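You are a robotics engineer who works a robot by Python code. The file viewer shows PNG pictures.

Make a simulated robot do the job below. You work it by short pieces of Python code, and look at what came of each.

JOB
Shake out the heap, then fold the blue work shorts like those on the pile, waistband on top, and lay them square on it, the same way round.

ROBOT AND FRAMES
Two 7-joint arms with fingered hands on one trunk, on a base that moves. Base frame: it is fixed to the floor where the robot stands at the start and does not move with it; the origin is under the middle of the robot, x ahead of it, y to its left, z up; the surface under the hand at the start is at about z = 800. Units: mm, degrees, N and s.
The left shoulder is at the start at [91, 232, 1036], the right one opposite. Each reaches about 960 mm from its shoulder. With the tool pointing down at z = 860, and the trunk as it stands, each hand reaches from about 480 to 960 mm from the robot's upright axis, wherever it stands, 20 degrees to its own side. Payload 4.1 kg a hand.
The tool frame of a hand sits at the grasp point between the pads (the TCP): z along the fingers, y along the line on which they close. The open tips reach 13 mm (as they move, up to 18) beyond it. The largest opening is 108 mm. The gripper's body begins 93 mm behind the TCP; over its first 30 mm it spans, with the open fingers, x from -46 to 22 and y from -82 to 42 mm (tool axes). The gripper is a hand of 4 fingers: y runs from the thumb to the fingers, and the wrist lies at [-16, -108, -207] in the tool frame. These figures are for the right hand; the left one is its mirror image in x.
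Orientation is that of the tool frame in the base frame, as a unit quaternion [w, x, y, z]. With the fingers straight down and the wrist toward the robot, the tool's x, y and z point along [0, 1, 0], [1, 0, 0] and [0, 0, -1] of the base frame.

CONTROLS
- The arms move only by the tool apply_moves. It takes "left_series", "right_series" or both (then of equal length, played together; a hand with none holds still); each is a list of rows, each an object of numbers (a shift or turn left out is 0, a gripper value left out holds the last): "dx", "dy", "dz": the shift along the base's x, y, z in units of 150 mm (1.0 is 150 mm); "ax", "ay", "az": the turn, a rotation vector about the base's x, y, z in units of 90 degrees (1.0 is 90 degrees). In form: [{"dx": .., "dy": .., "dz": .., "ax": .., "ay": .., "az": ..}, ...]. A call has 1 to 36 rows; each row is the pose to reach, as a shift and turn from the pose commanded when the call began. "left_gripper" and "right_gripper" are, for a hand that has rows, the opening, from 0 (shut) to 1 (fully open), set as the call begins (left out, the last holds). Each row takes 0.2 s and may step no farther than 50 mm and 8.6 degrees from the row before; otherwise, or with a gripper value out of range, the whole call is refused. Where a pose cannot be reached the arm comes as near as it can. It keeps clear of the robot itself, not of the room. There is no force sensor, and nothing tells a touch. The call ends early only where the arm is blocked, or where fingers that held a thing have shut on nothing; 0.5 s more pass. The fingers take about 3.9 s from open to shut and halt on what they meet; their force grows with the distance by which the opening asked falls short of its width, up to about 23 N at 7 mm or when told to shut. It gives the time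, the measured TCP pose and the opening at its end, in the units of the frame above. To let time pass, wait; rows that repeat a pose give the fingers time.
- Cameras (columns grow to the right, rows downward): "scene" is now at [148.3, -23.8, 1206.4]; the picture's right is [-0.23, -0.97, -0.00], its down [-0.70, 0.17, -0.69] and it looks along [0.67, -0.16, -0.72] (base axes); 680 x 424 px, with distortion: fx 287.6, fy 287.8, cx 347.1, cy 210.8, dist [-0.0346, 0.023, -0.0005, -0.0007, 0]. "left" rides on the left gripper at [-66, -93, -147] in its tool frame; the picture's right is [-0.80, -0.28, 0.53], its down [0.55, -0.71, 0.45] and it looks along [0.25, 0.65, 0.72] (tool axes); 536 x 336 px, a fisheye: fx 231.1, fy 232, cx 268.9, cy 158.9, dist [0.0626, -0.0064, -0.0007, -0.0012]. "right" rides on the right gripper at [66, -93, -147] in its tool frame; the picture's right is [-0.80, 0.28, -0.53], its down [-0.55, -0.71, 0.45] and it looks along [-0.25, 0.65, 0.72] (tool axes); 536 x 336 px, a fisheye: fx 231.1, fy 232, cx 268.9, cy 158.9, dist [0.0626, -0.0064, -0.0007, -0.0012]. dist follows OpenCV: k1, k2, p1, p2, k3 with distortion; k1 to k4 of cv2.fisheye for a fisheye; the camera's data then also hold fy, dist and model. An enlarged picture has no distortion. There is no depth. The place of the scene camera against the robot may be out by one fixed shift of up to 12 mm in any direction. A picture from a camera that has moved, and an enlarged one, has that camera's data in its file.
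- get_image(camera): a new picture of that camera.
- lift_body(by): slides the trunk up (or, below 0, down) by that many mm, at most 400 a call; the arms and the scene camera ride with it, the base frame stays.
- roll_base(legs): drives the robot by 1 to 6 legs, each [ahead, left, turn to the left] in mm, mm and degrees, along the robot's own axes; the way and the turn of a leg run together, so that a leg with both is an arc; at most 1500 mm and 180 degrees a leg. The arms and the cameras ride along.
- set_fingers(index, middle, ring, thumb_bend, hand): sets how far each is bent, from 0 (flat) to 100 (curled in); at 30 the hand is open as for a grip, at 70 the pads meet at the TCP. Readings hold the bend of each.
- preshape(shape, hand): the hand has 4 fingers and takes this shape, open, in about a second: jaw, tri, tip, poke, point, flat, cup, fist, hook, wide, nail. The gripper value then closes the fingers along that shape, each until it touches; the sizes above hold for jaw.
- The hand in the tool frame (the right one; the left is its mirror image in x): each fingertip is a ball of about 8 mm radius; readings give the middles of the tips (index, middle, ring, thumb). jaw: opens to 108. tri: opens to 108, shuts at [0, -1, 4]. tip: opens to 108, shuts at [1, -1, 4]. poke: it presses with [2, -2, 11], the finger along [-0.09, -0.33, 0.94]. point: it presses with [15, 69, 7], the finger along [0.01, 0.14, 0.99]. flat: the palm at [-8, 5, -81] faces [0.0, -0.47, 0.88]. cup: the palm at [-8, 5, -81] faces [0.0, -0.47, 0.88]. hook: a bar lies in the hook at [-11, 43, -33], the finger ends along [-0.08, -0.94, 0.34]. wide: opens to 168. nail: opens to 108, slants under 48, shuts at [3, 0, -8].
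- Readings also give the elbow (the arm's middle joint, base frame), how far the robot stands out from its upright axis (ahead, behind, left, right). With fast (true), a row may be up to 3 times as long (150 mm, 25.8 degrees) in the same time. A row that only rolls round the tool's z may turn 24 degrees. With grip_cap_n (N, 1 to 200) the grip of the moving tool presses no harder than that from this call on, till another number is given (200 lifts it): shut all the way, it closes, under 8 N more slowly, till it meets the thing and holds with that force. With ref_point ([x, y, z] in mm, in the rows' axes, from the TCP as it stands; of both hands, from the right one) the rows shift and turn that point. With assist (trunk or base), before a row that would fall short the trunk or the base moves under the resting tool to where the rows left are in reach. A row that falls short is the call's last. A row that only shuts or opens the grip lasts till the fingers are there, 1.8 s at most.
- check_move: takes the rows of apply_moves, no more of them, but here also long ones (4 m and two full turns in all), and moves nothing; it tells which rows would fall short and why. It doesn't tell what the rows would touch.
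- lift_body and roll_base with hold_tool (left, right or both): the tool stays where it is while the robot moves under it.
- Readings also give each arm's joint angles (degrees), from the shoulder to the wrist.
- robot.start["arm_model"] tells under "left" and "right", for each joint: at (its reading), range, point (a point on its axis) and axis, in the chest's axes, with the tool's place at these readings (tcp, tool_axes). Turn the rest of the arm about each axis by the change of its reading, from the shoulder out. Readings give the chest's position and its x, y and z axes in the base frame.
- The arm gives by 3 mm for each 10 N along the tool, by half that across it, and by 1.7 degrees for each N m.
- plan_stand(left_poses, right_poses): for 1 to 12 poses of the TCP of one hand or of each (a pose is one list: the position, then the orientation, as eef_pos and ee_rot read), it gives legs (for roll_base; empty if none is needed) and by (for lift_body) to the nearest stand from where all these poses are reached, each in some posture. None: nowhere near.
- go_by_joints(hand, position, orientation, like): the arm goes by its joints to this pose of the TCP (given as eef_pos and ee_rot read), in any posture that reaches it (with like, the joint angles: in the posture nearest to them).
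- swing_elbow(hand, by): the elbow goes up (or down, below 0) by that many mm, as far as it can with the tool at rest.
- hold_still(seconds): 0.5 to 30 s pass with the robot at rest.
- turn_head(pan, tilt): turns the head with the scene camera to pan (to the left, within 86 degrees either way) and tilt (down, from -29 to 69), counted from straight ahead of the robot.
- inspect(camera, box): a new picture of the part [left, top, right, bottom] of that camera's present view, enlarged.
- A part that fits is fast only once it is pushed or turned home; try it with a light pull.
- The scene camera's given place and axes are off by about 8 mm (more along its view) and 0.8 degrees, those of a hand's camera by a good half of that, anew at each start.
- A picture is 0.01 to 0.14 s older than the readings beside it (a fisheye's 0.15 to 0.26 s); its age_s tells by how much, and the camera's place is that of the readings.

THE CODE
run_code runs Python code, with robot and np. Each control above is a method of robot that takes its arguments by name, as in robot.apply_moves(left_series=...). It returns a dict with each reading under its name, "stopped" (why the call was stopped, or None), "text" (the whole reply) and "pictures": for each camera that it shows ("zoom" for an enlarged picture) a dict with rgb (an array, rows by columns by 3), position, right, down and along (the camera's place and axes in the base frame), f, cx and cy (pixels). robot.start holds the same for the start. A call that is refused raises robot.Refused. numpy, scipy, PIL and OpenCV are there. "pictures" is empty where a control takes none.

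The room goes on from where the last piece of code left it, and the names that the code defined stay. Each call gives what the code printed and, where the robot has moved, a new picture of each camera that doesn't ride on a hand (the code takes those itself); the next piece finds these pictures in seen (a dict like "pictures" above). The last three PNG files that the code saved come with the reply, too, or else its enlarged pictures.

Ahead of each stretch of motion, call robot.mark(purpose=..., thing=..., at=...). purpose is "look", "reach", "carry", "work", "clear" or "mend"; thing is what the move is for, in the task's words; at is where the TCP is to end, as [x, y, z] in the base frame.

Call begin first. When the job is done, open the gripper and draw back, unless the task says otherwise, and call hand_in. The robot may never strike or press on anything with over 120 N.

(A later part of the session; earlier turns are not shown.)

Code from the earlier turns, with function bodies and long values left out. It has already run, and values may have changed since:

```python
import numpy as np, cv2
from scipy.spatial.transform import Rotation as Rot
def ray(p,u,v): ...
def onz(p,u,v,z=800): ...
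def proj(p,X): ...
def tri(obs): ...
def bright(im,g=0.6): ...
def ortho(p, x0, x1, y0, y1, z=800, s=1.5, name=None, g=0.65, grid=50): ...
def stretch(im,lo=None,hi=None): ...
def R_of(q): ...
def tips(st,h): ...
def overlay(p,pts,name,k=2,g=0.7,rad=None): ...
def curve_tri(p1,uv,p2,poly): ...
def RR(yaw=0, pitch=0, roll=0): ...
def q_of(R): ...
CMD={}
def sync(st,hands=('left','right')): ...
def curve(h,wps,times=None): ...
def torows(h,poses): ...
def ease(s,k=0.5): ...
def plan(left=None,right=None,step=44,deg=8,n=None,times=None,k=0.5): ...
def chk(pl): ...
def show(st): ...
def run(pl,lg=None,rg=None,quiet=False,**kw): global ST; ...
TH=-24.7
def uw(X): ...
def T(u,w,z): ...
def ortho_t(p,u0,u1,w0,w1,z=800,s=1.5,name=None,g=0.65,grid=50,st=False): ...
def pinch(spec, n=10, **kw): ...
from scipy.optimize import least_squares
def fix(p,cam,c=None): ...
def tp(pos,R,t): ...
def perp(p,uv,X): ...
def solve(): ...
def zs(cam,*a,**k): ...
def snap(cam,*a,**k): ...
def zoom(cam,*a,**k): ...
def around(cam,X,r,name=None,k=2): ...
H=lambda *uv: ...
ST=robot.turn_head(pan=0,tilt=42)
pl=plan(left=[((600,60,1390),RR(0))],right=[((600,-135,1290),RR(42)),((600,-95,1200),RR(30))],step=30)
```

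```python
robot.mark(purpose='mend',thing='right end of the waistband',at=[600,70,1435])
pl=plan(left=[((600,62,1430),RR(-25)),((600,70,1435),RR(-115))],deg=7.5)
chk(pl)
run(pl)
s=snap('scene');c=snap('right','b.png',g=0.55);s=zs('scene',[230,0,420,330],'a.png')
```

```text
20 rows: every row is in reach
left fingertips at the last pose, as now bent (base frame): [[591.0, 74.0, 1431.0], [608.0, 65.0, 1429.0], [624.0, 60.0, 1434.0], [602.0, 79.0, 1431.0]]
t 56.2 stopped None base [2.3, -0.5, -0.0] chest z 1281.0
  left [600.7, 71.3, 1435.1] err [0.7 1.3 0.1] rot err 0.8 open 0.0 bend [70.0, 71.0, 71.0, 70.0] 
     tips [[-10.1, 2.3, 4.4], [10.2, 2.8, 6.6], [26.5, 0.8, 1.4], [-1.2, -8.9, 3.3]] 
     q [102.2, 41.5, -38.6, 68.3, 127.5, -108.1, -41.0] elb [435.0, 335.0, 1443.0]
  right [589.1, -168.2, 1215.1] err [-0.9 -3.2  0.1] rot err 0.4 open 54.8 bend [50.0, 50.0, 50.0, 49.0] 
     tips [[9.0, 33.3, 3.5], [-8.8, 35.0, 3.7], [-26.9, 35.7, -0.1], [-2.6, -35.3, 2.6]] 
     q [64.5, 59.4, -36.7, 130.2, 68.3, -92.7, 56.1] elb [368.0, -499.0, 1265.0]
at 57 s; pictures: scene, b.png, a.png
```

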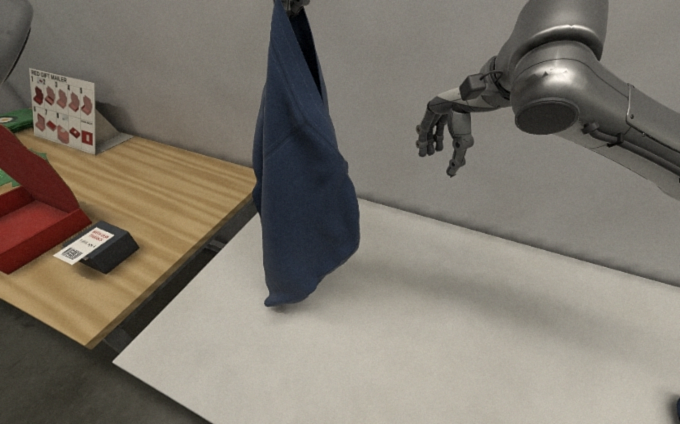

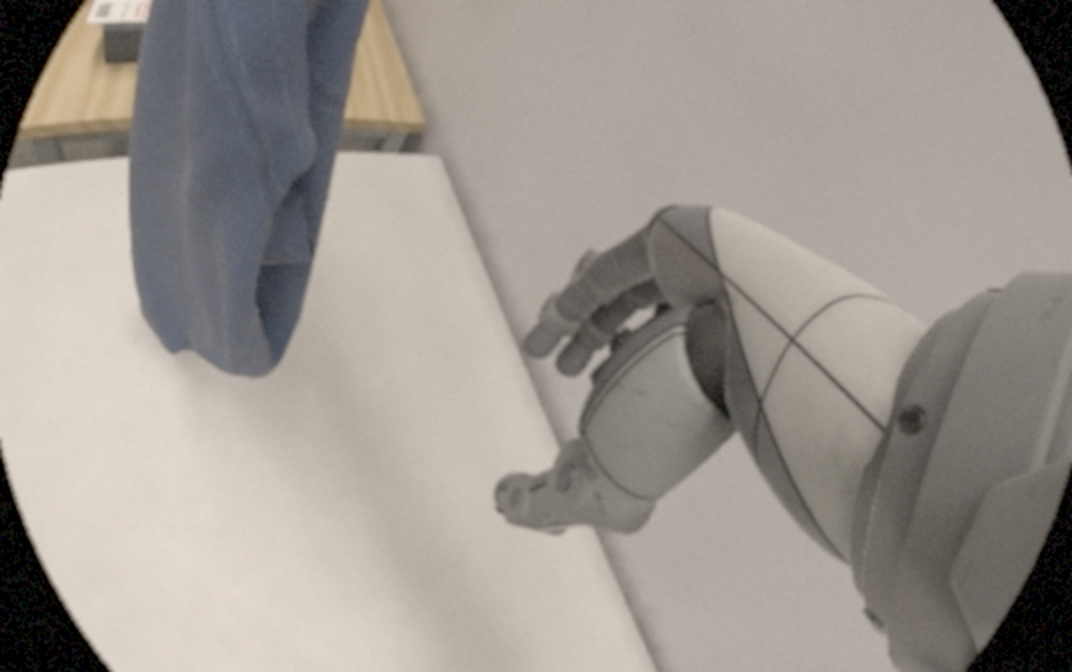

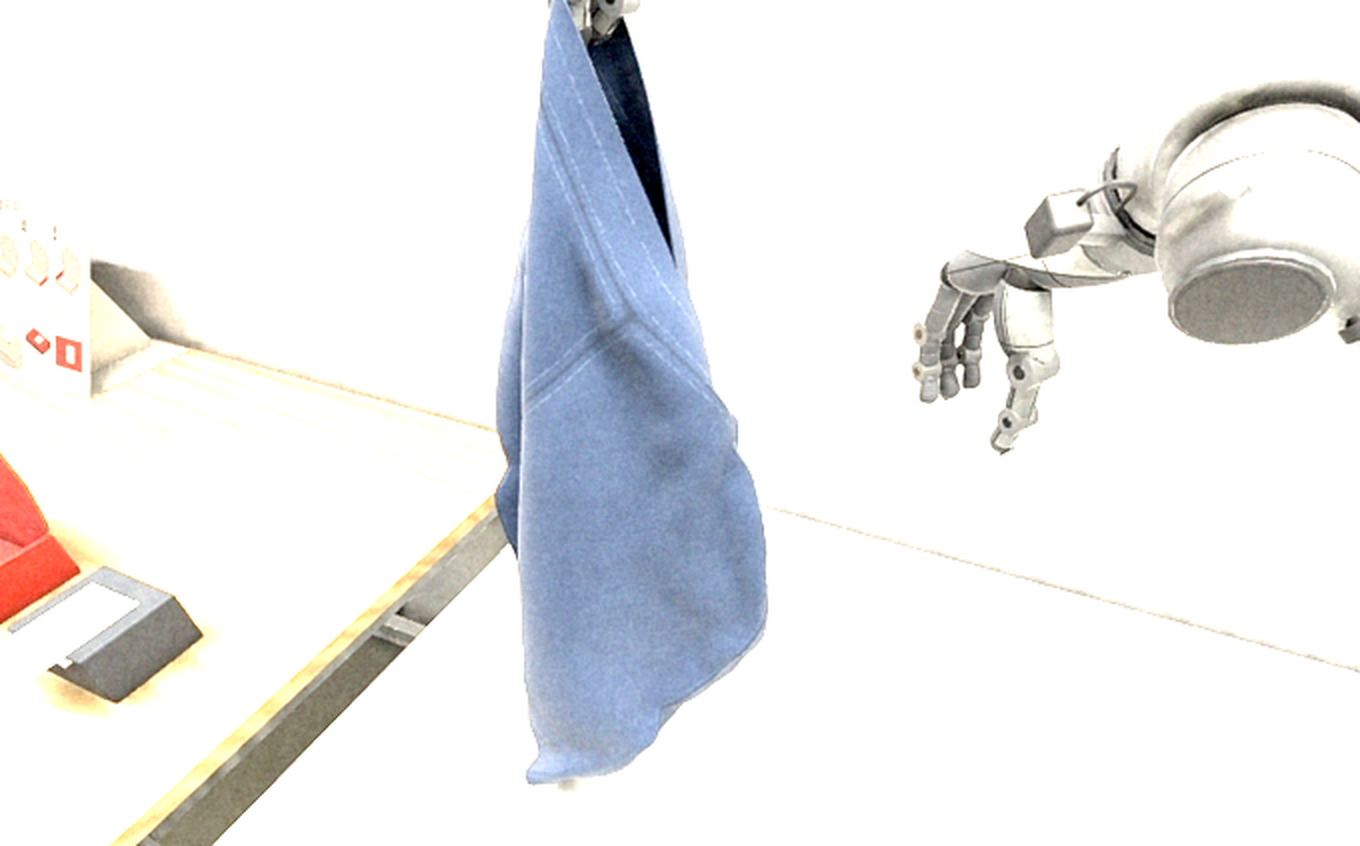

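```python
c=zs('right',[95,20,195,190],'a.png');s=zs('scene',[290,95,390,260],'b.png');l=snap('left','c.png',g=0.55)
print(c['position'],s['position'],l['position'])
```

```text
[ 476.11364731 -137.35883665 1368.28658186] [ 152.37482208   -3.09518504 1483.61629818] [ 583.56300505  189.18168048 1578.90968079]
at 57 s; pictures: a.png, b.png, c.png
```

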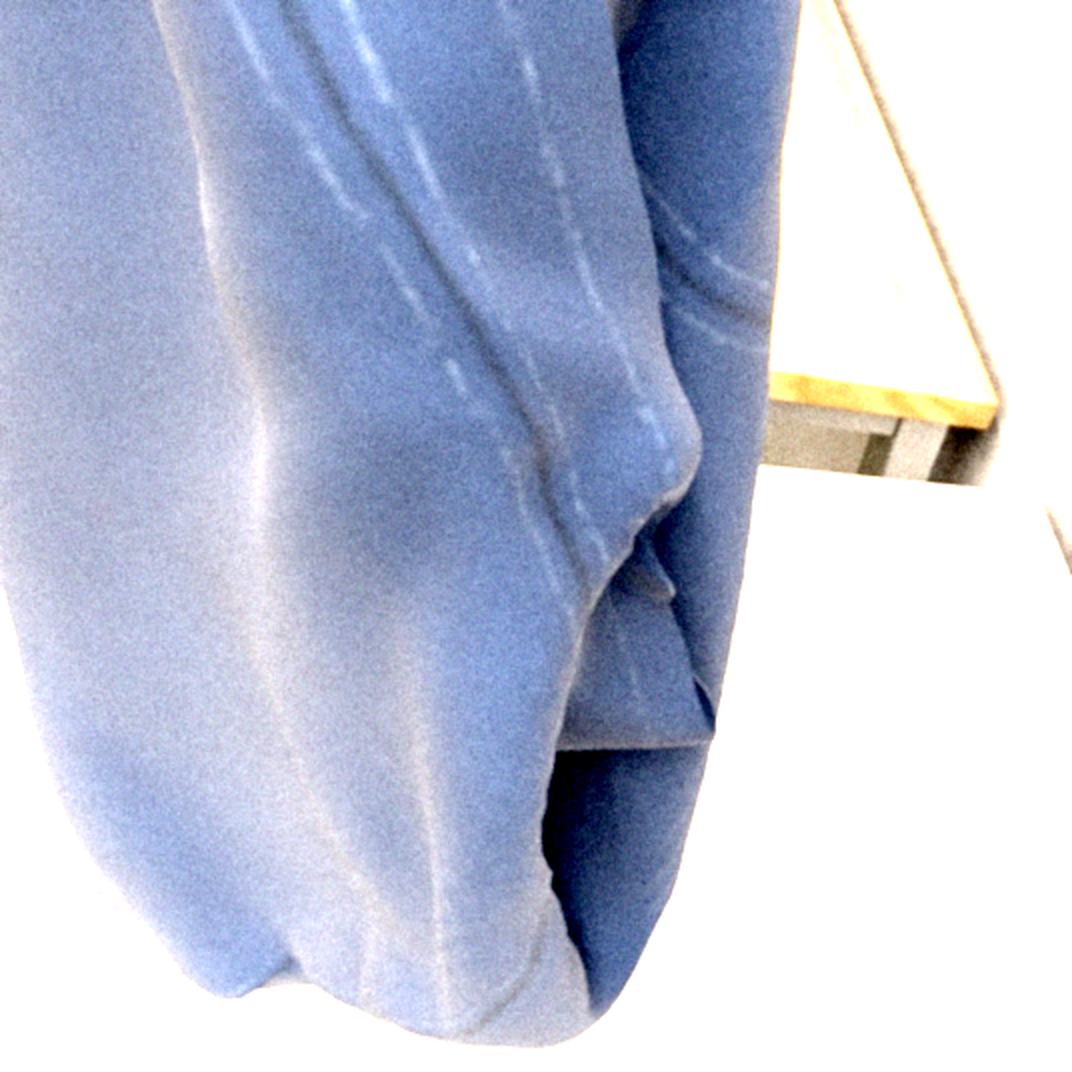

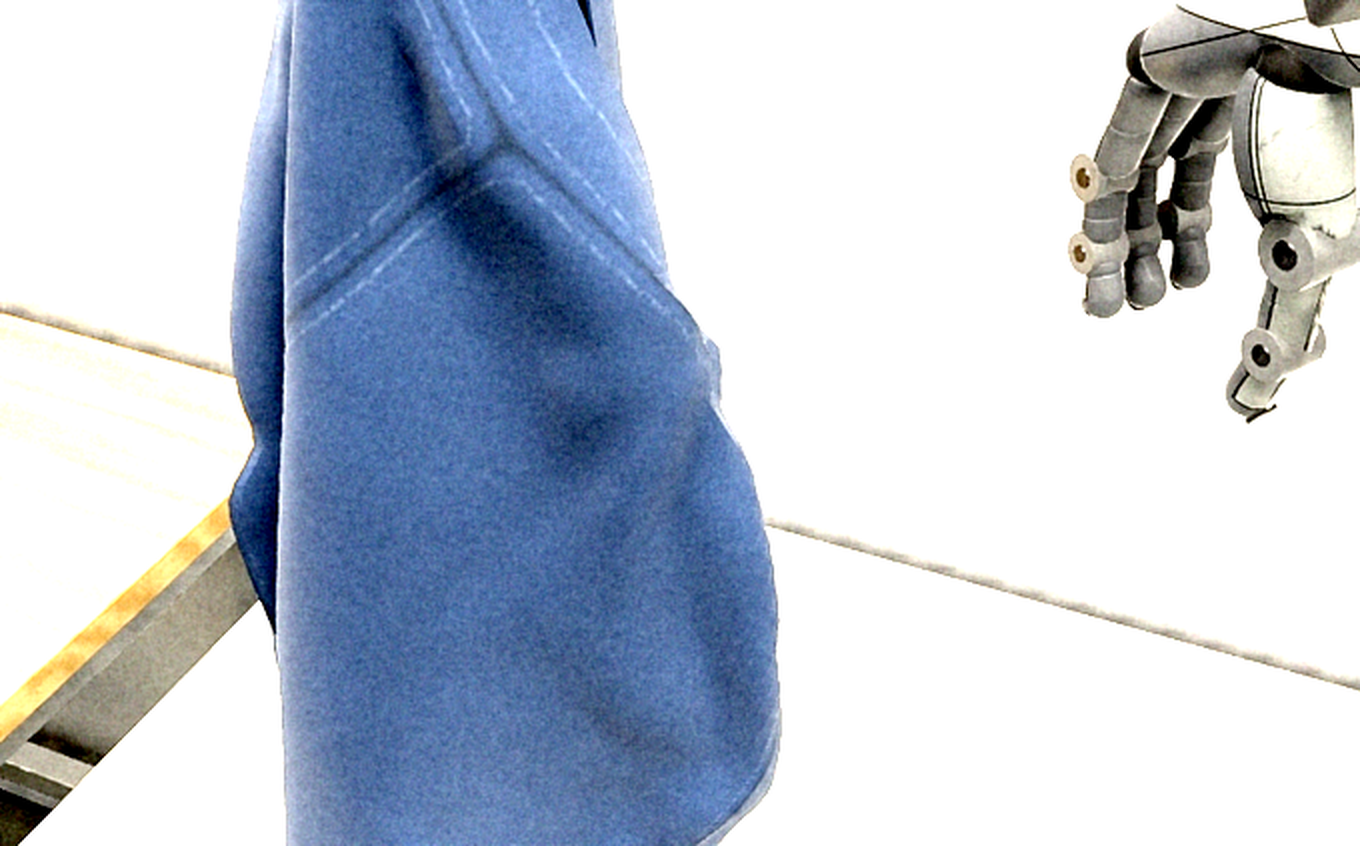

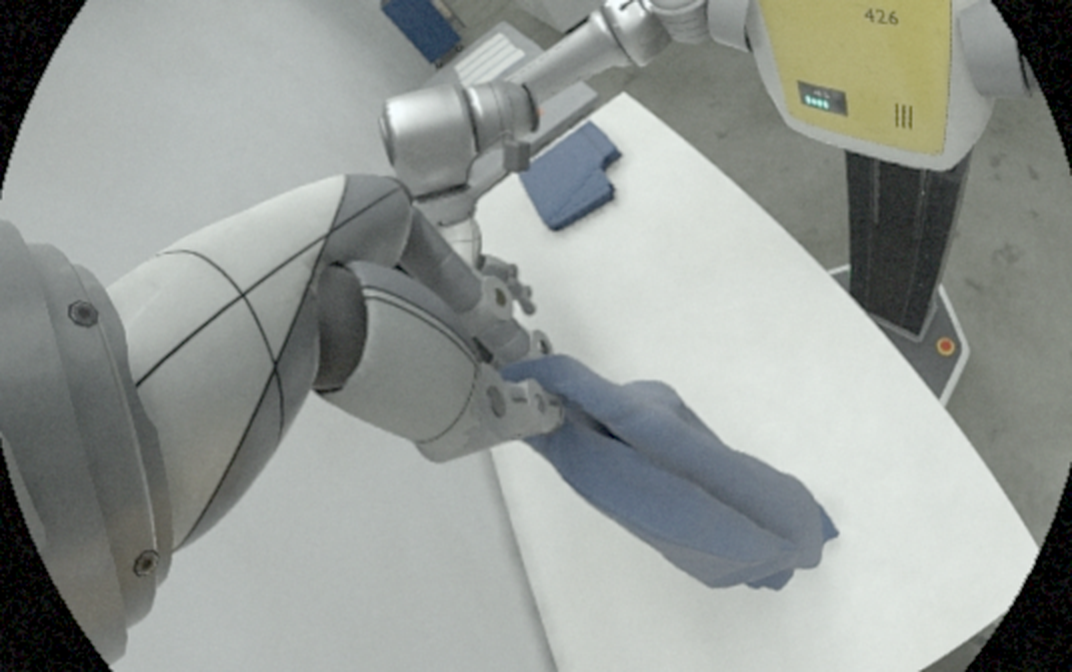

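```python
cA=c;sA=s
sil=np.array([(655,220),(668,285),(700,330),(718,345),(720,380),(715,400),(750,470),(775,600),(780,720)])/2
for uv in [(700,450),(685,490),(640,530),(580,620),(545,800),(590,1000)]: print(uv,curve_tri(cA,H(*uv),sA,sil))
for z in (1140,1110,1080,1050): 
    X=onz(cA,*H(712,738),z);print(z,X.round(),np.linalg.norm(X-CMD['left'][0]).round(),proj(sA,X)*2, onz(cA,*H(560,748),z).round())
```

```text
(700, 450) (array([ 596.7,   -8.2, 1203.6]), array([0.1, 0.1]))
(685, 490) (array([ 593.8,   -9.7, 1196.2]), array([0.1, 0.1]))
(640, 530) (array([ 587.1,   -8.3, 1186. ]), array([0., 0.]))
(580, 620) (array([ 570.4,  -17. , 1176.8]), array([0.4, 0.4]))
(545, 800) (array([ 558.9,  -27.6, 1138.4]), array([0.2, 0.2]))
(590, 1000) (array([ 569. ,  -37.9, 1039.4]), array([0.8, 0.8]))
1140 [ 594.  -30. 1140.] 312.0 [[770.46908918 490.50917996]] [ 567.  -19. 1140.]
1110 [ 610.  -16. 1110.] 336.0 [[731.22668407 525.45924238]] [ 579.   -4. 1110.]
1080 [ 625.   -2. 1080.] 363.0 [[695.95333931 556.87438112]] [ 591.   12. 1080.]
1050 [ 641.   12. 1050.] 391.0 [[664.07588205 585.26507526]] [ 603.   27. 1050.]
at 57 s; pictures: none, as the robot has not moved
```

```python
def base(): 
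    x,y,h=ST['robot x, y, heading'];return np.array([x,y,0.]),h
def leg_to(X,head):
    p,h=base();th=(head-h+180)%360-180
    d=Rot.from_euler('z',-(h+th/2),degrees=True).apply(np.array([X[0],X[1],0])-p)
    s=np.sinc(np.radians(th/2)/np.pi)
    return [float(d[0]/s),float(d[1]/s),float(th)]
def B(x,y,z):
    p,h=base();return p+Rot.from_euler('z',h,degrees=True).apply([x,y,z])
def toB(X):
    p,h=base();return Rot.from_euler('z',-h,degrees=True).apply(np.array(X)-p)
robot.mark(purpose='carry',thing='blue work shorts, to the middle of the table',at=T(300,20,1435).round().tolist())
lg=leg_to(T(-300,-50,0),TH);print(lg)
ST=robot.roll_base(legs=[lg]);sync(ST);show(ST);print(uw(base()[0]))
cB=zs('right',[95,20,195,190],'a.png');s=snap('scene','b.png')
```

```text
[-308.4888954319882, 15.43767972797185, -24.69999999999999]
t 59.6 stopped None base [-294.7, 83.7, -24.9] chest z 1281.0
  left [282.0, -107.1, 1435.2] err [0. 0. 0.] rot err 0.0 open 0.0 bend [70.0, 71.0, 71.0, 70.0] 
     tips [[-10.5, 2.8, 4.8], [9.2, 1.7, 6.3], [26.5, 0.8, 1.4], [-1.5, -7.3, 2.6]] 
     q [102.2, 41.5, -38.6, 68.3, 127.5, -108.2, -41.0] elb [242.0, 202.0, 1443.0]
  right [170.4, -320.1, 1214.5] err [0. 0. 0.] rot err 0.0 open 54.8 bend [50.0, 50.0, 50.0, 49.0] 
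     tips [[9.0, 33.3, 3.5], [-8.8, 35.0, 3.7], [-26.9, 35.7, -0.1], [-2.6, -35.3, 2.6]] 
     q [64.5, 59.4, -36.7, 130.2, 68.3, -92.7, 56.0] elb [-169.0, -527.0, 1265.0]
[-302.7  -47.1    0. ]
at 60 s; pictures: scene, a.png, b.png
```

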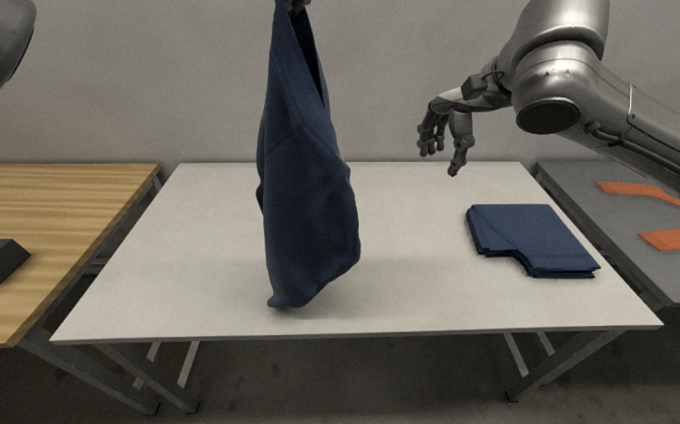

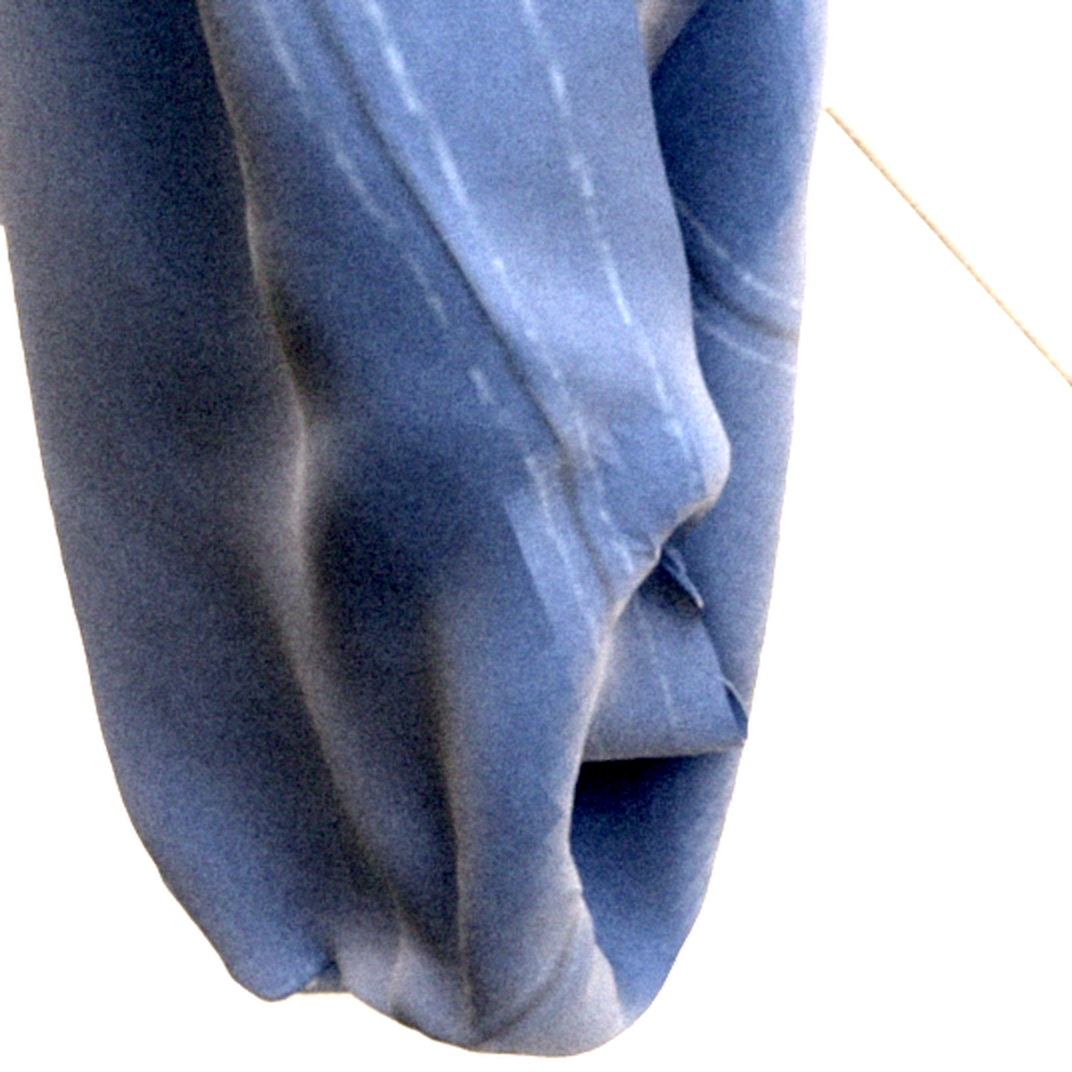

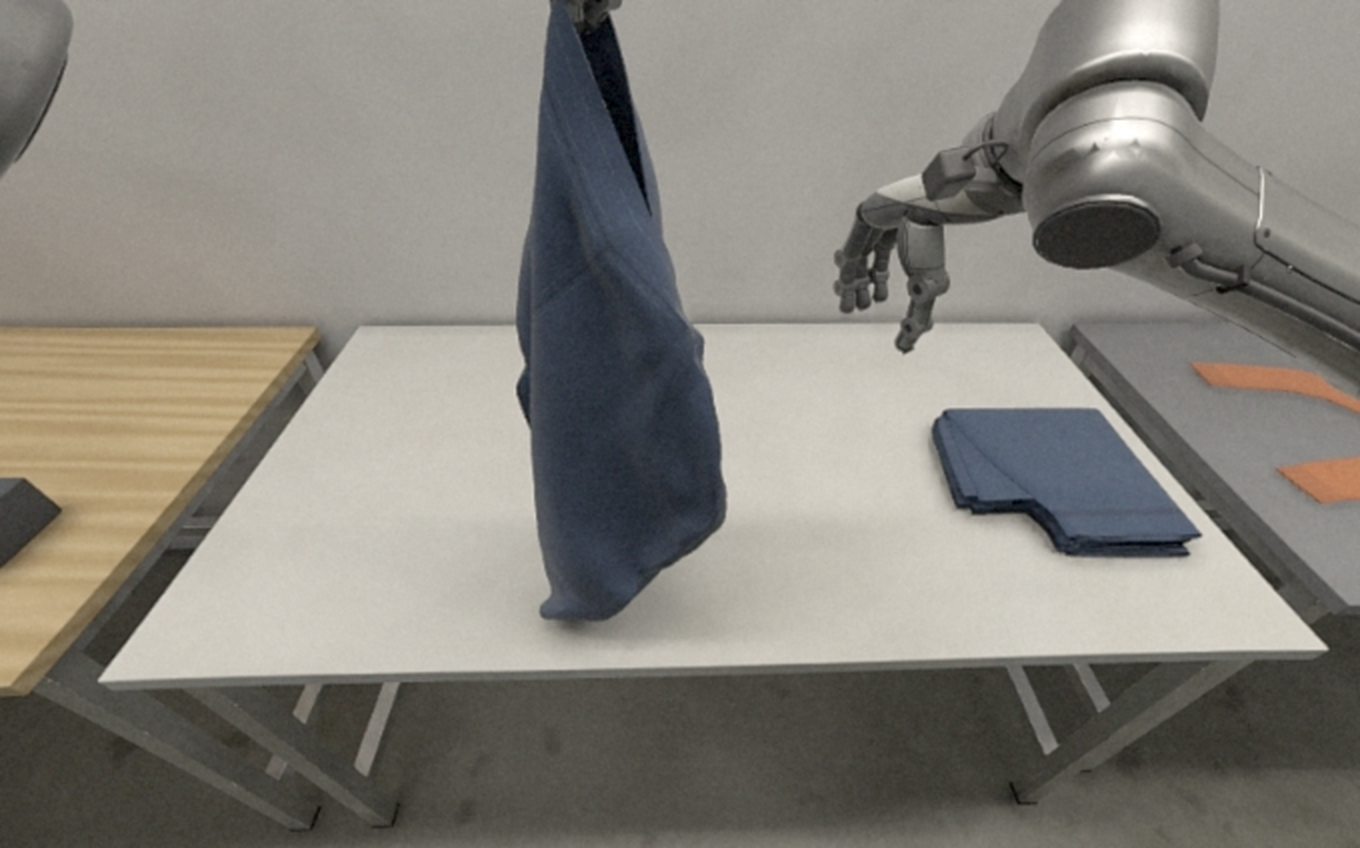

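```python
PILE2=zs('scene',[455,195,615,290],'c.png');SB=s
hd=base()[1]
RG=RR(hd+62,0,68)
Gp=B(690,-72,1165)
robot.mark(purpose='reach',thing='right end of the waistband',at=Gp.round().tolist())
pl=plan(right=[(B(655,-150,1200),RR(hd+42,0,35)),(Gp,RG)])
chk(pl)
run(pl,rg=0.42)
cC=around('right',B(605,-15,1130),90,'a.png');sC=around('scene',B(620,-30,1150),110,'b.png')
```

```text
13 rows: every row is in reach
right fingertips at the last pose, as now bent (base frame): [[323.0, -246.0, 1172.0], [328.0, -251.0, 1155.0], [335.0, -259.0, 1140.0], [271.0, -292.0, 1161.0]]
t 66.8 stopped None base [-294.6, 83.7, -24.9] chest z 1281.0
  left [281.3, -106.7, 1435.4] err [-0.7  0.4  0.2] rot err 0.0 open 0.0 bend [70.0, 71.0, 71.0, 70.0] 
     tips [[-10.5, 2.8, 4.8], [9.2, 1.7, 6.3], [26.5, 0.8, 1.4], [-1.5, -7.3, 2.6]] 
     q [102.2, 41.7, -38.5, 68.8, 127.7, -108.0, -40.7] elb [243.0, 203.0, 1443.0]
  right [299.7, -272.8, 1164.8] err [-1.1 -0.7 -0.2] rot err 0.1 open 46.4 bend [53.0, 53.0, 53.0, 52.0] 
     tips [[8.9, 30.5, 4.2], [-9.3, 29.8, 4.0], [-27.8, 31.1, 0.4], [-3.5, -31.3, 2.4]] 
     q [72.6, 25.3, -22.4, 39.6, 118.0, -103.5, -1.5] elb [-0.0, -387.0, 1226.0]
at 68 s; pictures: scene, c.png, a.png, b.png
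```

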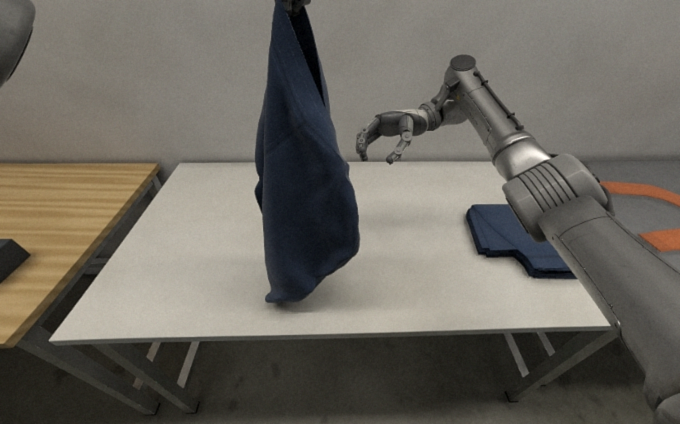

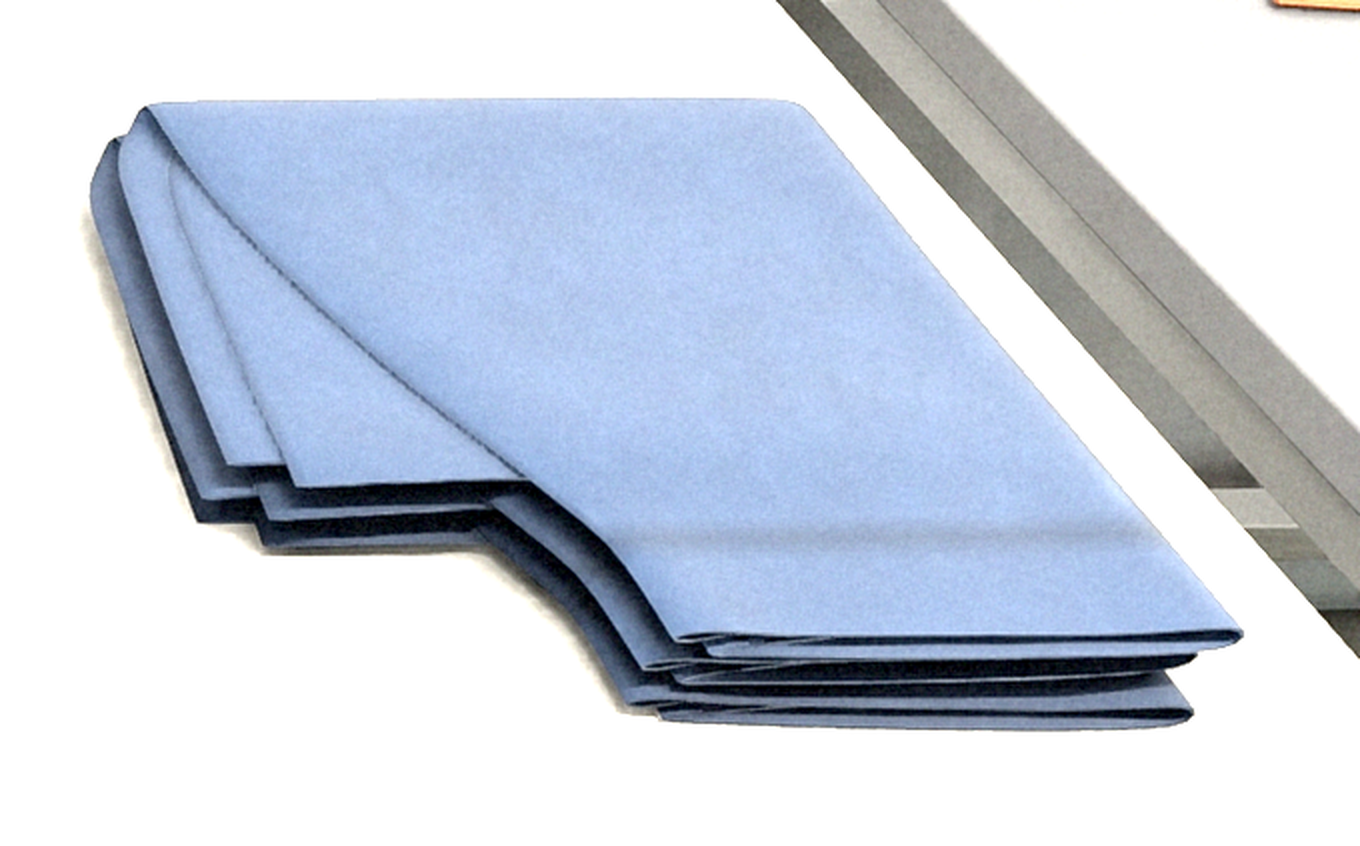

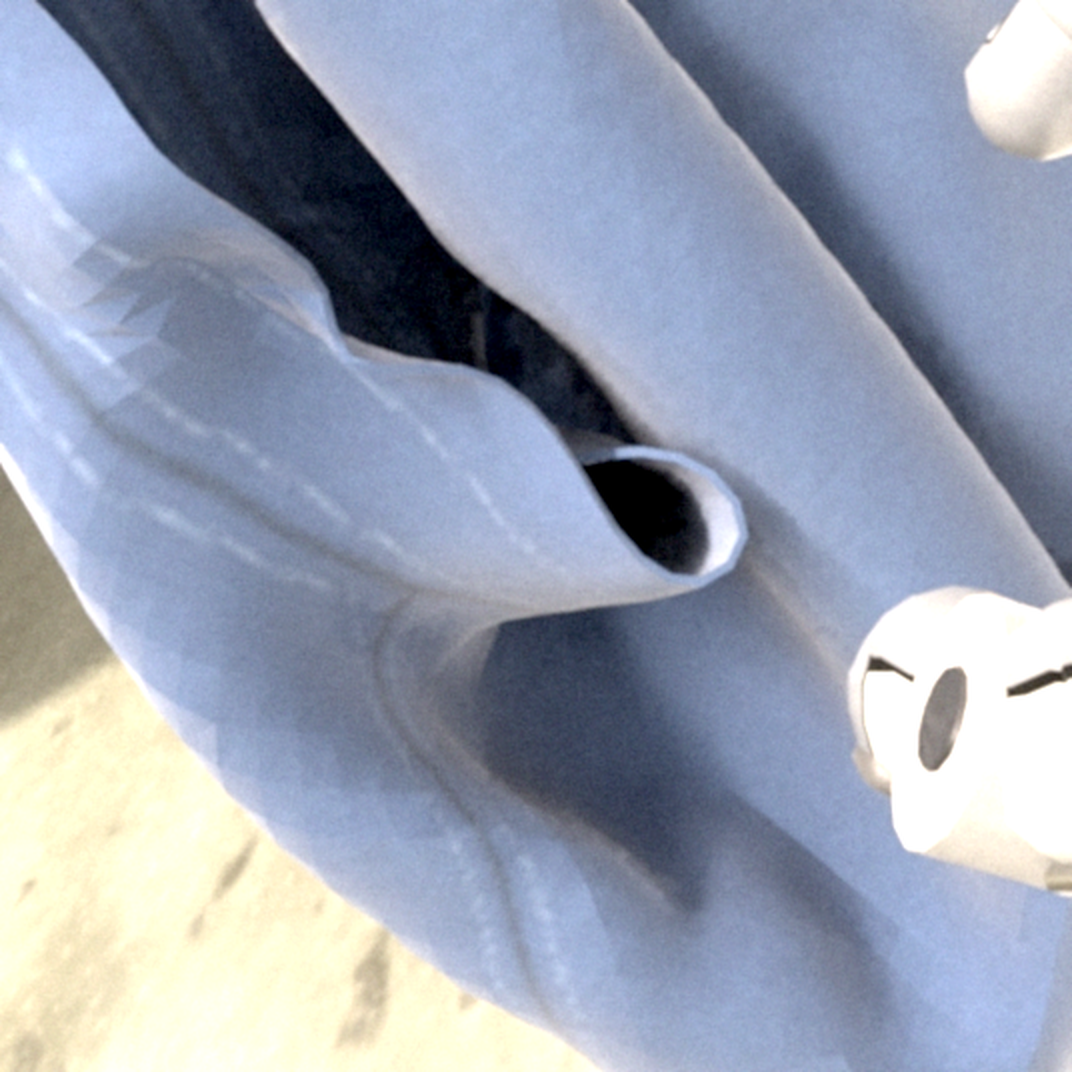

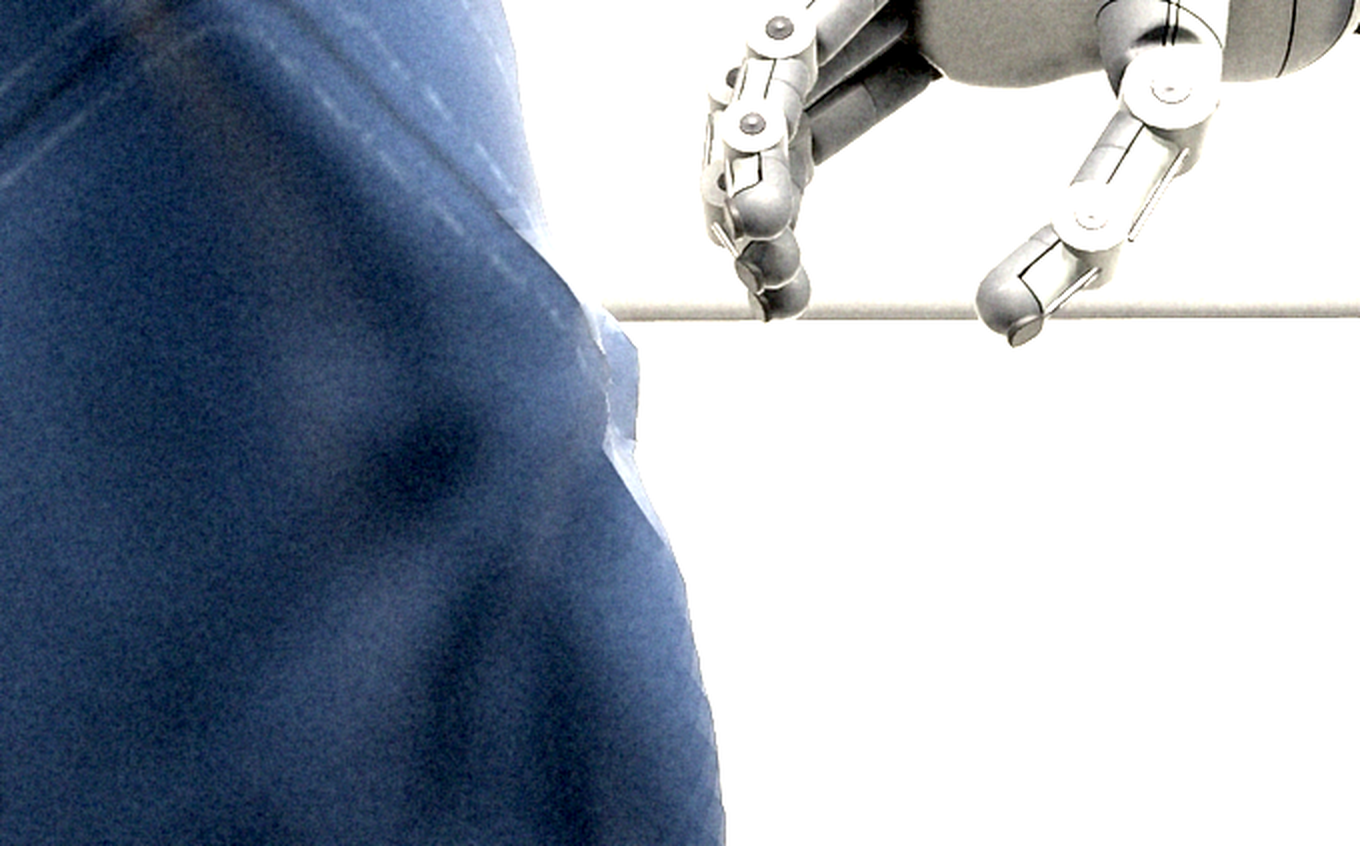

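```python
def rb(r): return toB(r[0]).round(1),r[1]
print('corner',rb(tri([(cC,*H(700,580)),(cB,*H(745,742))])),rb(tri([(cC,*H(745,540)),(cB,*H(745,742))])))
print('kink',rb(tri([(cC,*H(320,285)),(cB,*H(728,465))])))
print('stitch1 end',rb(tri([(cC,*H(535,552)),(cB,*H(675,728))])))
loop=np.array([(345,345),(480,372),(545,420),(585,470),(640,555),(690,580),(735,560),(745,525),(720,475),(660,452),(590,460)])/2
for uv in [(703,607),(720,675),(745,742),(748,715),(725,680),(670,550)]: print(uv,rb(curve_tri(cB,H(*uv),cC,loop)))
low=np.array([(690,590),(600,605),(500,622),(470,680)])/2
for uv in [(700,748),(640,755),(585,760)]: print('low',uv,rb(curve_tri(cB,H(*uv),cC,low)))
print('cams',toB(cC['position']),toB(cB['position']))
w=zs('right',[95,20,330,300],'a.png');w2=snap('right','b.png',g=0.55)
```

```text
corner (array([ 613.7,  -26.7, 1120.1]), array([1.1, 1.1])) (array([ 617.7,  -22.4, 1115.7]), array([3.4, 3.4]))
kink (array([ 607.5,  -11.7, 1187.2]), array([7.4, 7.4]))
stitch1 end (array([ 596.7,  -21.9, 1132.8]), array([2.1, 2.1]))
(703, 607) (array([ 607.1,  -12. , 1156. ]), array([0., 0.]))
(720, 675) (array([ 617.5,  -11.2, 1123.9]), array([0., 0.]))
(745, 742) (array([ 613. ,  -27.2, 1121.3]), array([1.1, 1.1]))
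(748, 715) (array([ 619.2,  -21. , 1118.7]), array([0., 0.]))
(725, 680) (array([ 610.3,  -19.7, 1137.1]), array([0.1, 0.1]))
(670, 550) (array([ 598.3,  -10.4, 1172.2]), array([2.4, 2.4]))
low (700, 748) (array([ 594.8,  -32.4, 1136.3]), array([0.1, 0.1]))
low (640, 755) (array([ 586.8,  -24.8, 1129. ]), array([0.1, 0.1]))
low (585, 760) (array([ 579.4,  -17.9, 1122.4]), array([0.1, 0.1]))
cams [ 747.02375345 -212.01509926 1284.48388632] [ 479.40972091 -139.6760649  1367.29006618]
at 68 s; pictures: a.png, b.png
```

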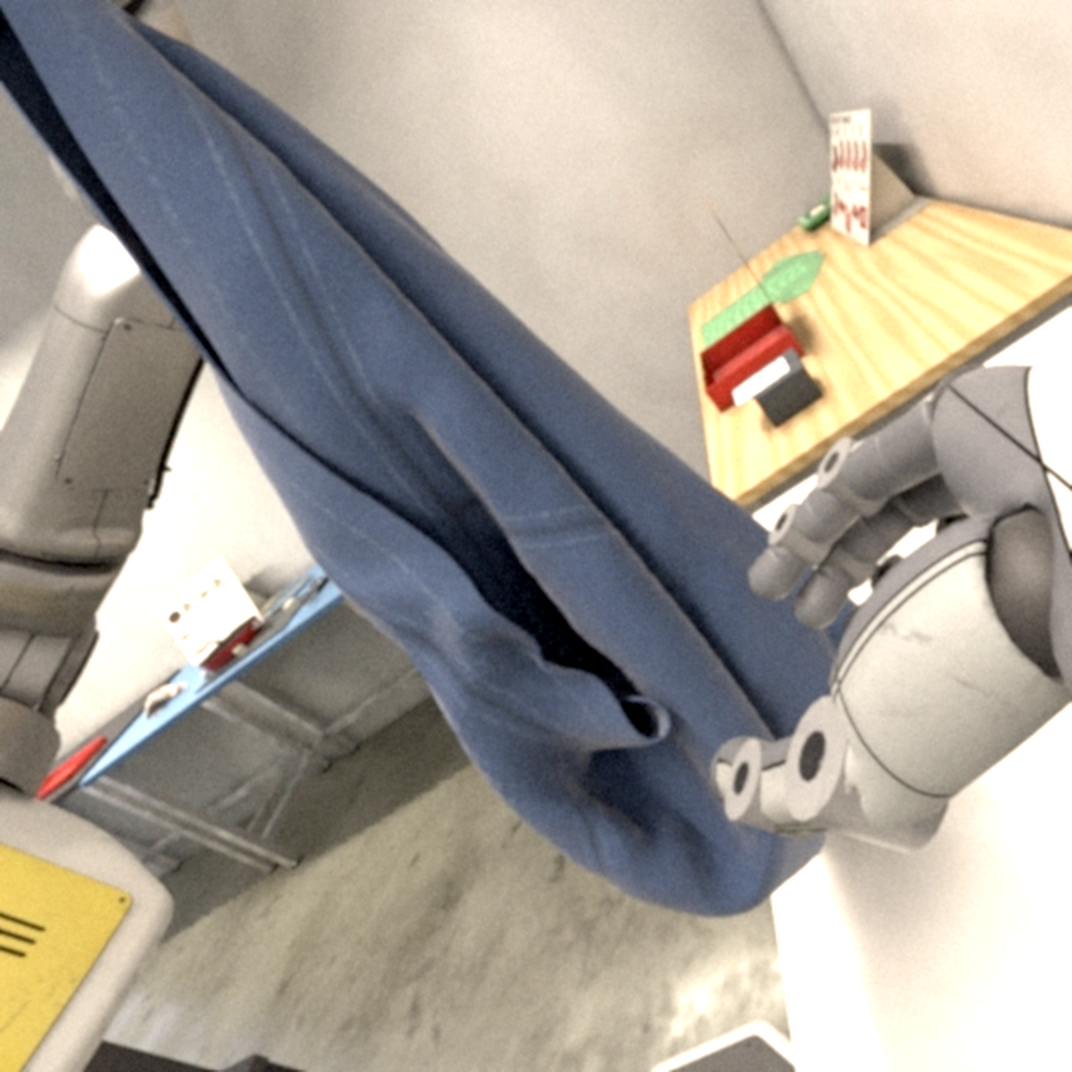

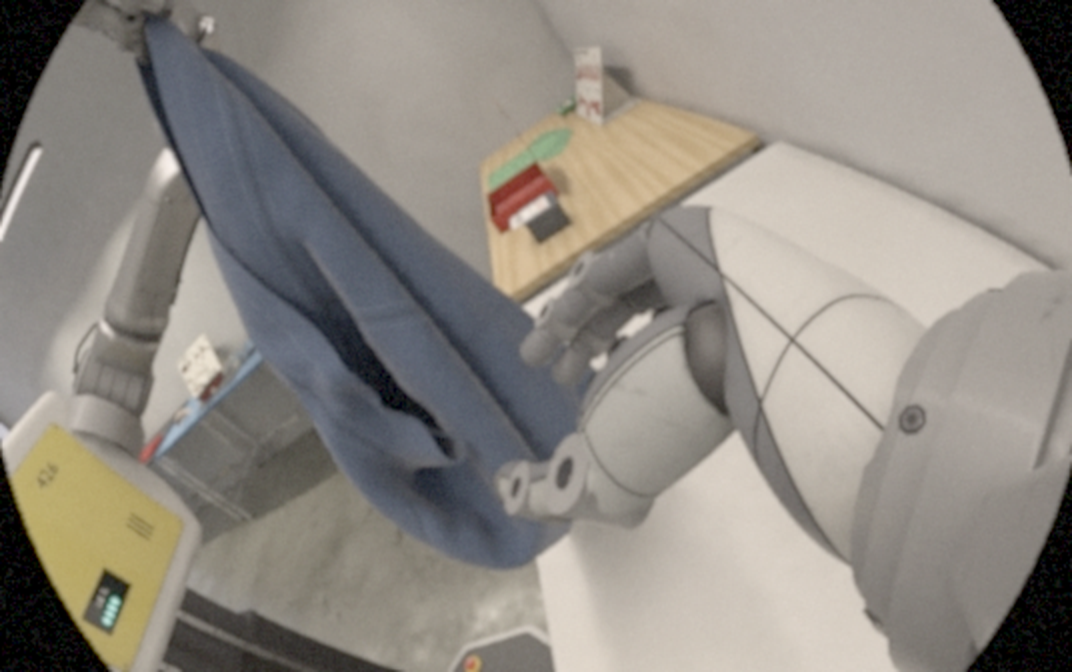

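```python
seam=np.array([(503,537),(550,530),(603,528)])/2
for uv in [(700,290),(740,315),(795,335)]: print('fold',rb(curve_tri(cB,H(*uv),w,seam)))
G=B(594,-17,1138);zt=RG.apply([0,0,1])
print(np.array([toB(G+RG.apply(t)) for t in [[9,23,4],[-9,23,4],[-27,23,0],[-2,-23,3]]]).round())
robot.mark(purpose='reach',thing='right end of the waistband',at=G.round().tolist())
pl=plan(right=[(G-55*zt+[0,0,-8],RG),(G,RG)],step=16);chk(pl)
run(pl,rg=0.29)
cD=zs('right',[200,140,310,275],'a.png');sD=around('scene',B(610,-30,1150),90,'b.png')
```

```text
fold (array([ 611.6,    9.2, 1216.4]), array([1.4, 1.4]))
fold (array([ 615. ,    2.8, 1217.5]), array([0.5, 0.5]))
fold (array([ 619.9,   -5.3, 1220. ]), array([0.5, 0.5]))
[[ 5.990e+02  7.000e+00  1.145e+03]
 [ 6.050e+02  3.000e+00  1.128e+03]
 [ 6.140e+02 -1.000e+00  1.113e+03]
 [ 5.810e+02 -3.600e+01  1.135e+03]]
9 rows: every row is in reach
right fingertips at the last pose, as now bent (base frame): [[256.0, -158.0, 1145.0], [260.0, -163.0, 1128.0], [268.0, -171.0, 1113.0], [211.0, -199.0, 1134.0]]
t 70.7 stopped None base [-294.6, 83.7, -24.9] chest z 1280.3
  left [281.9, -106.4, 1435.1] err [-0.1  0.7 -0.1] rot err 0.0 open 0.0 bend [70.0, 71.0, 71.0, 70.0] 
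     tips [[-10.5, 2.8, 4.8], [9.2, 1.7, 6.3], [26.5, 0.8, 1.4], [-1.5, -7.3, 2.6]] 
     q [102.3, 41.6, -38.5, 68.5, 127.6, -108.1, -40.8] elb [242.0, 203.0, 1443.0]
  right [237.0, -181.4, 1138.3] err [-0.   0.4  0.3] rot err 0.1 open 31.0 bend [58.0, 58.0, 58.0, 59.0] 
     tips [[9.4, 23.0, 4.6], [-10.6, 23.4, 3.8], [-27.3, 24.1, -0.4], [-1.7, -23.4, 3.4]] 
     q [55.4, 30.0, -25.6, 80.3, 120.5, -86.0, 15.5] elb [-70.0, -421.0, 1129.0]
at 72 s; pictures: scene, a.png, b.png
```

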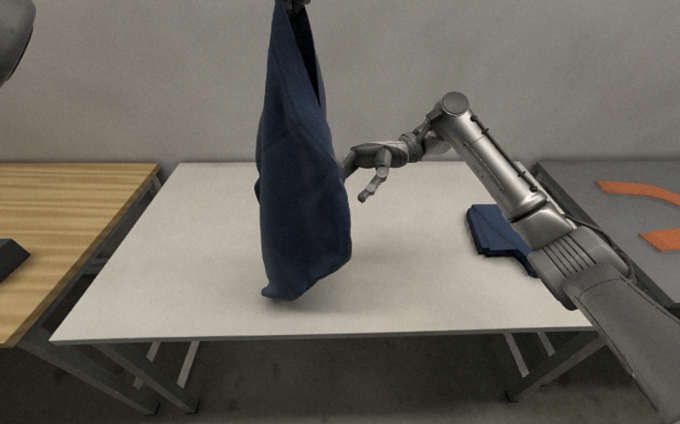

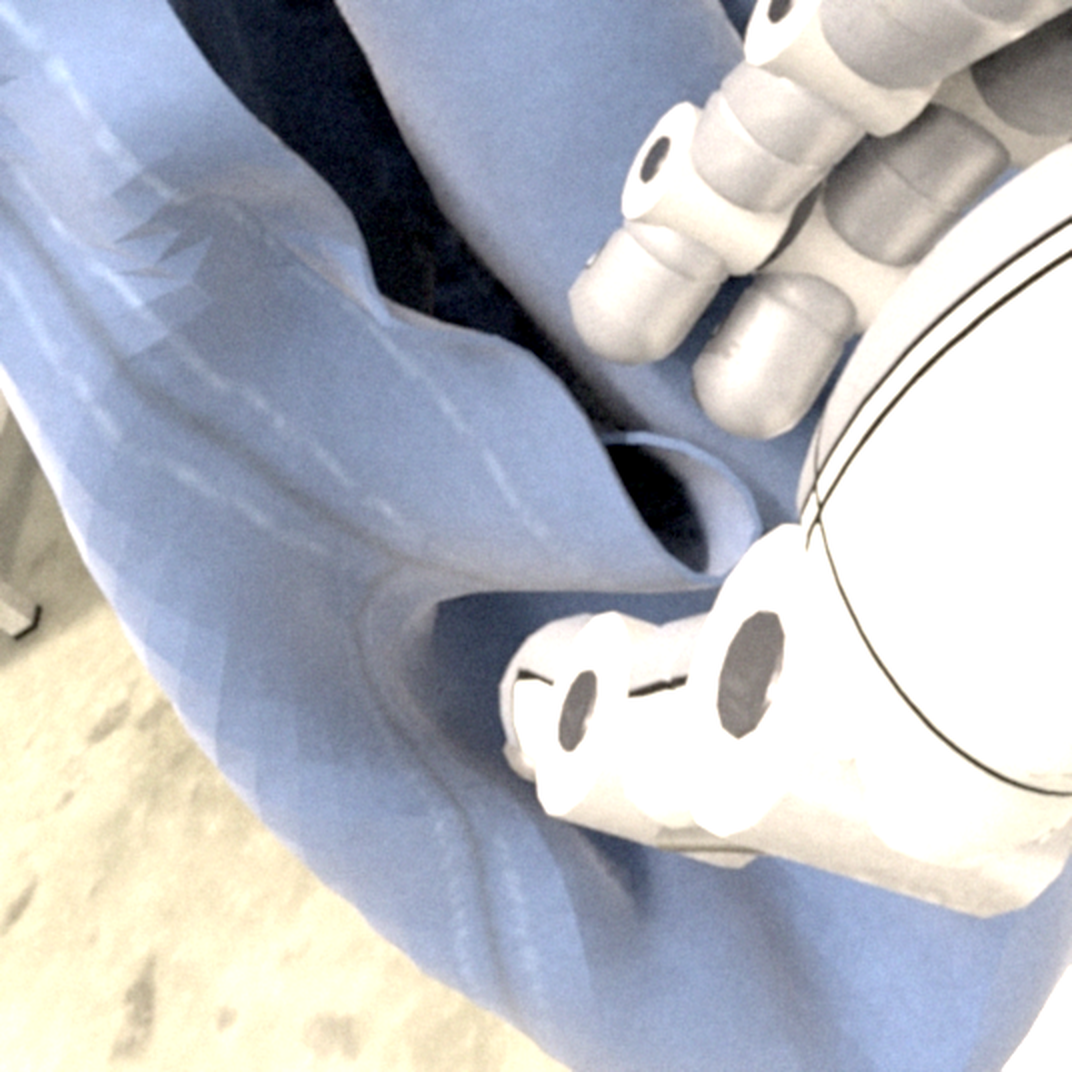

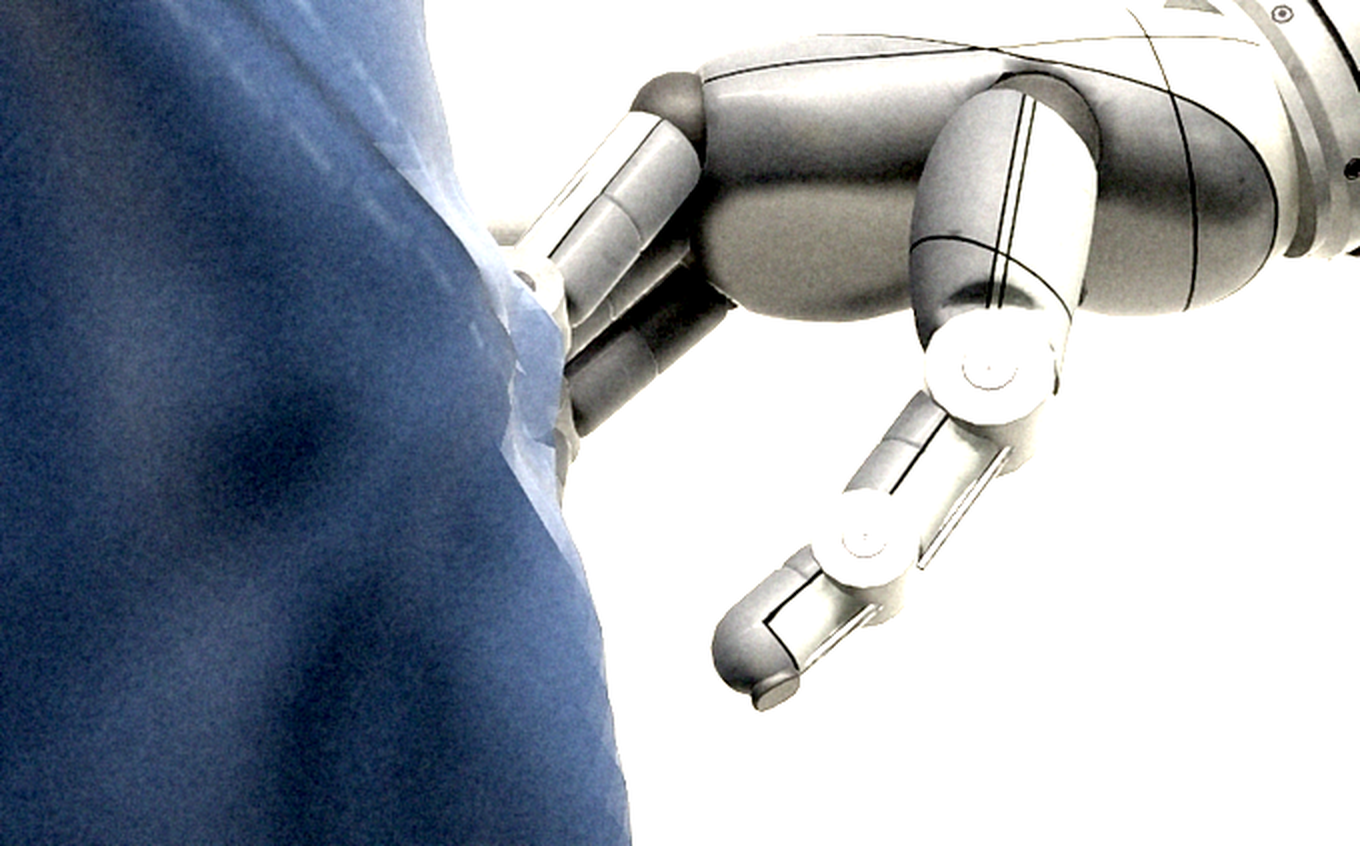

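```python
from scipy.optimize import minimize
# rigid shift of the cloth between the two views: loop points known from before
def P3(*o): return tri(o)[0]
Xc=P3((cC,*H(700,580)),(cB,*H(745,742)));Xs=P3((cC,*H(535,552)),(cB,*H(675,728)))
Xk=curve_tri(sC,H(638,350),cC,np.array([(200,180),(300,255),(330,295),(345,345)])/2);print('kink',rb(Xk));Xk=Xk[0]
Xk2=curve_tri(sD,H(560,335),cD,np.array([(220,90),(300,160),(355,215),(378,290)])/2);print('kink now',rb(Xk2));Xk2=Xk2[0]
def f(d): return np.r_[perp(cD,H(715,578),Xc+d),perp(cD,H(548,537),Xs+d),perp(sD,H(560,335),Xk+d)]
d=least_squares(f,np.zeros(3)).x;print('shift',(toB(Xc+d)-toB(Xc)).round(1),f(d).round(1))
pR=np.array(ST['right_eef_pos']);RRi=R_of(ST['right_ee_rot']).inv()
print('corner in tool',RRi.apply(Xc+d-pR).round(1),'stitch',RRi.apply(Xs+d-pR).round(1),'robot',toB(Xc+d).round())
```

```text
kink (array([ 603.7,  -13. , 1194.1]), array([0.1, 0.1]))
kink now (array([ 584. ,   -3.8, 1196. ]), array([0., 0.]))
shift [-20.2   9.1   2. ] [ 1.6  0.   0.1 -1.4  0.   0.1 -0.2 -0.1 -0.2]
corner in tool [-15.1  -1.    5.9] stitch [ 3.1 -4.7 17.1] robot [ 594.  -18. 1122.]
at 72 s; pictures: none, as the robot has not moved
```

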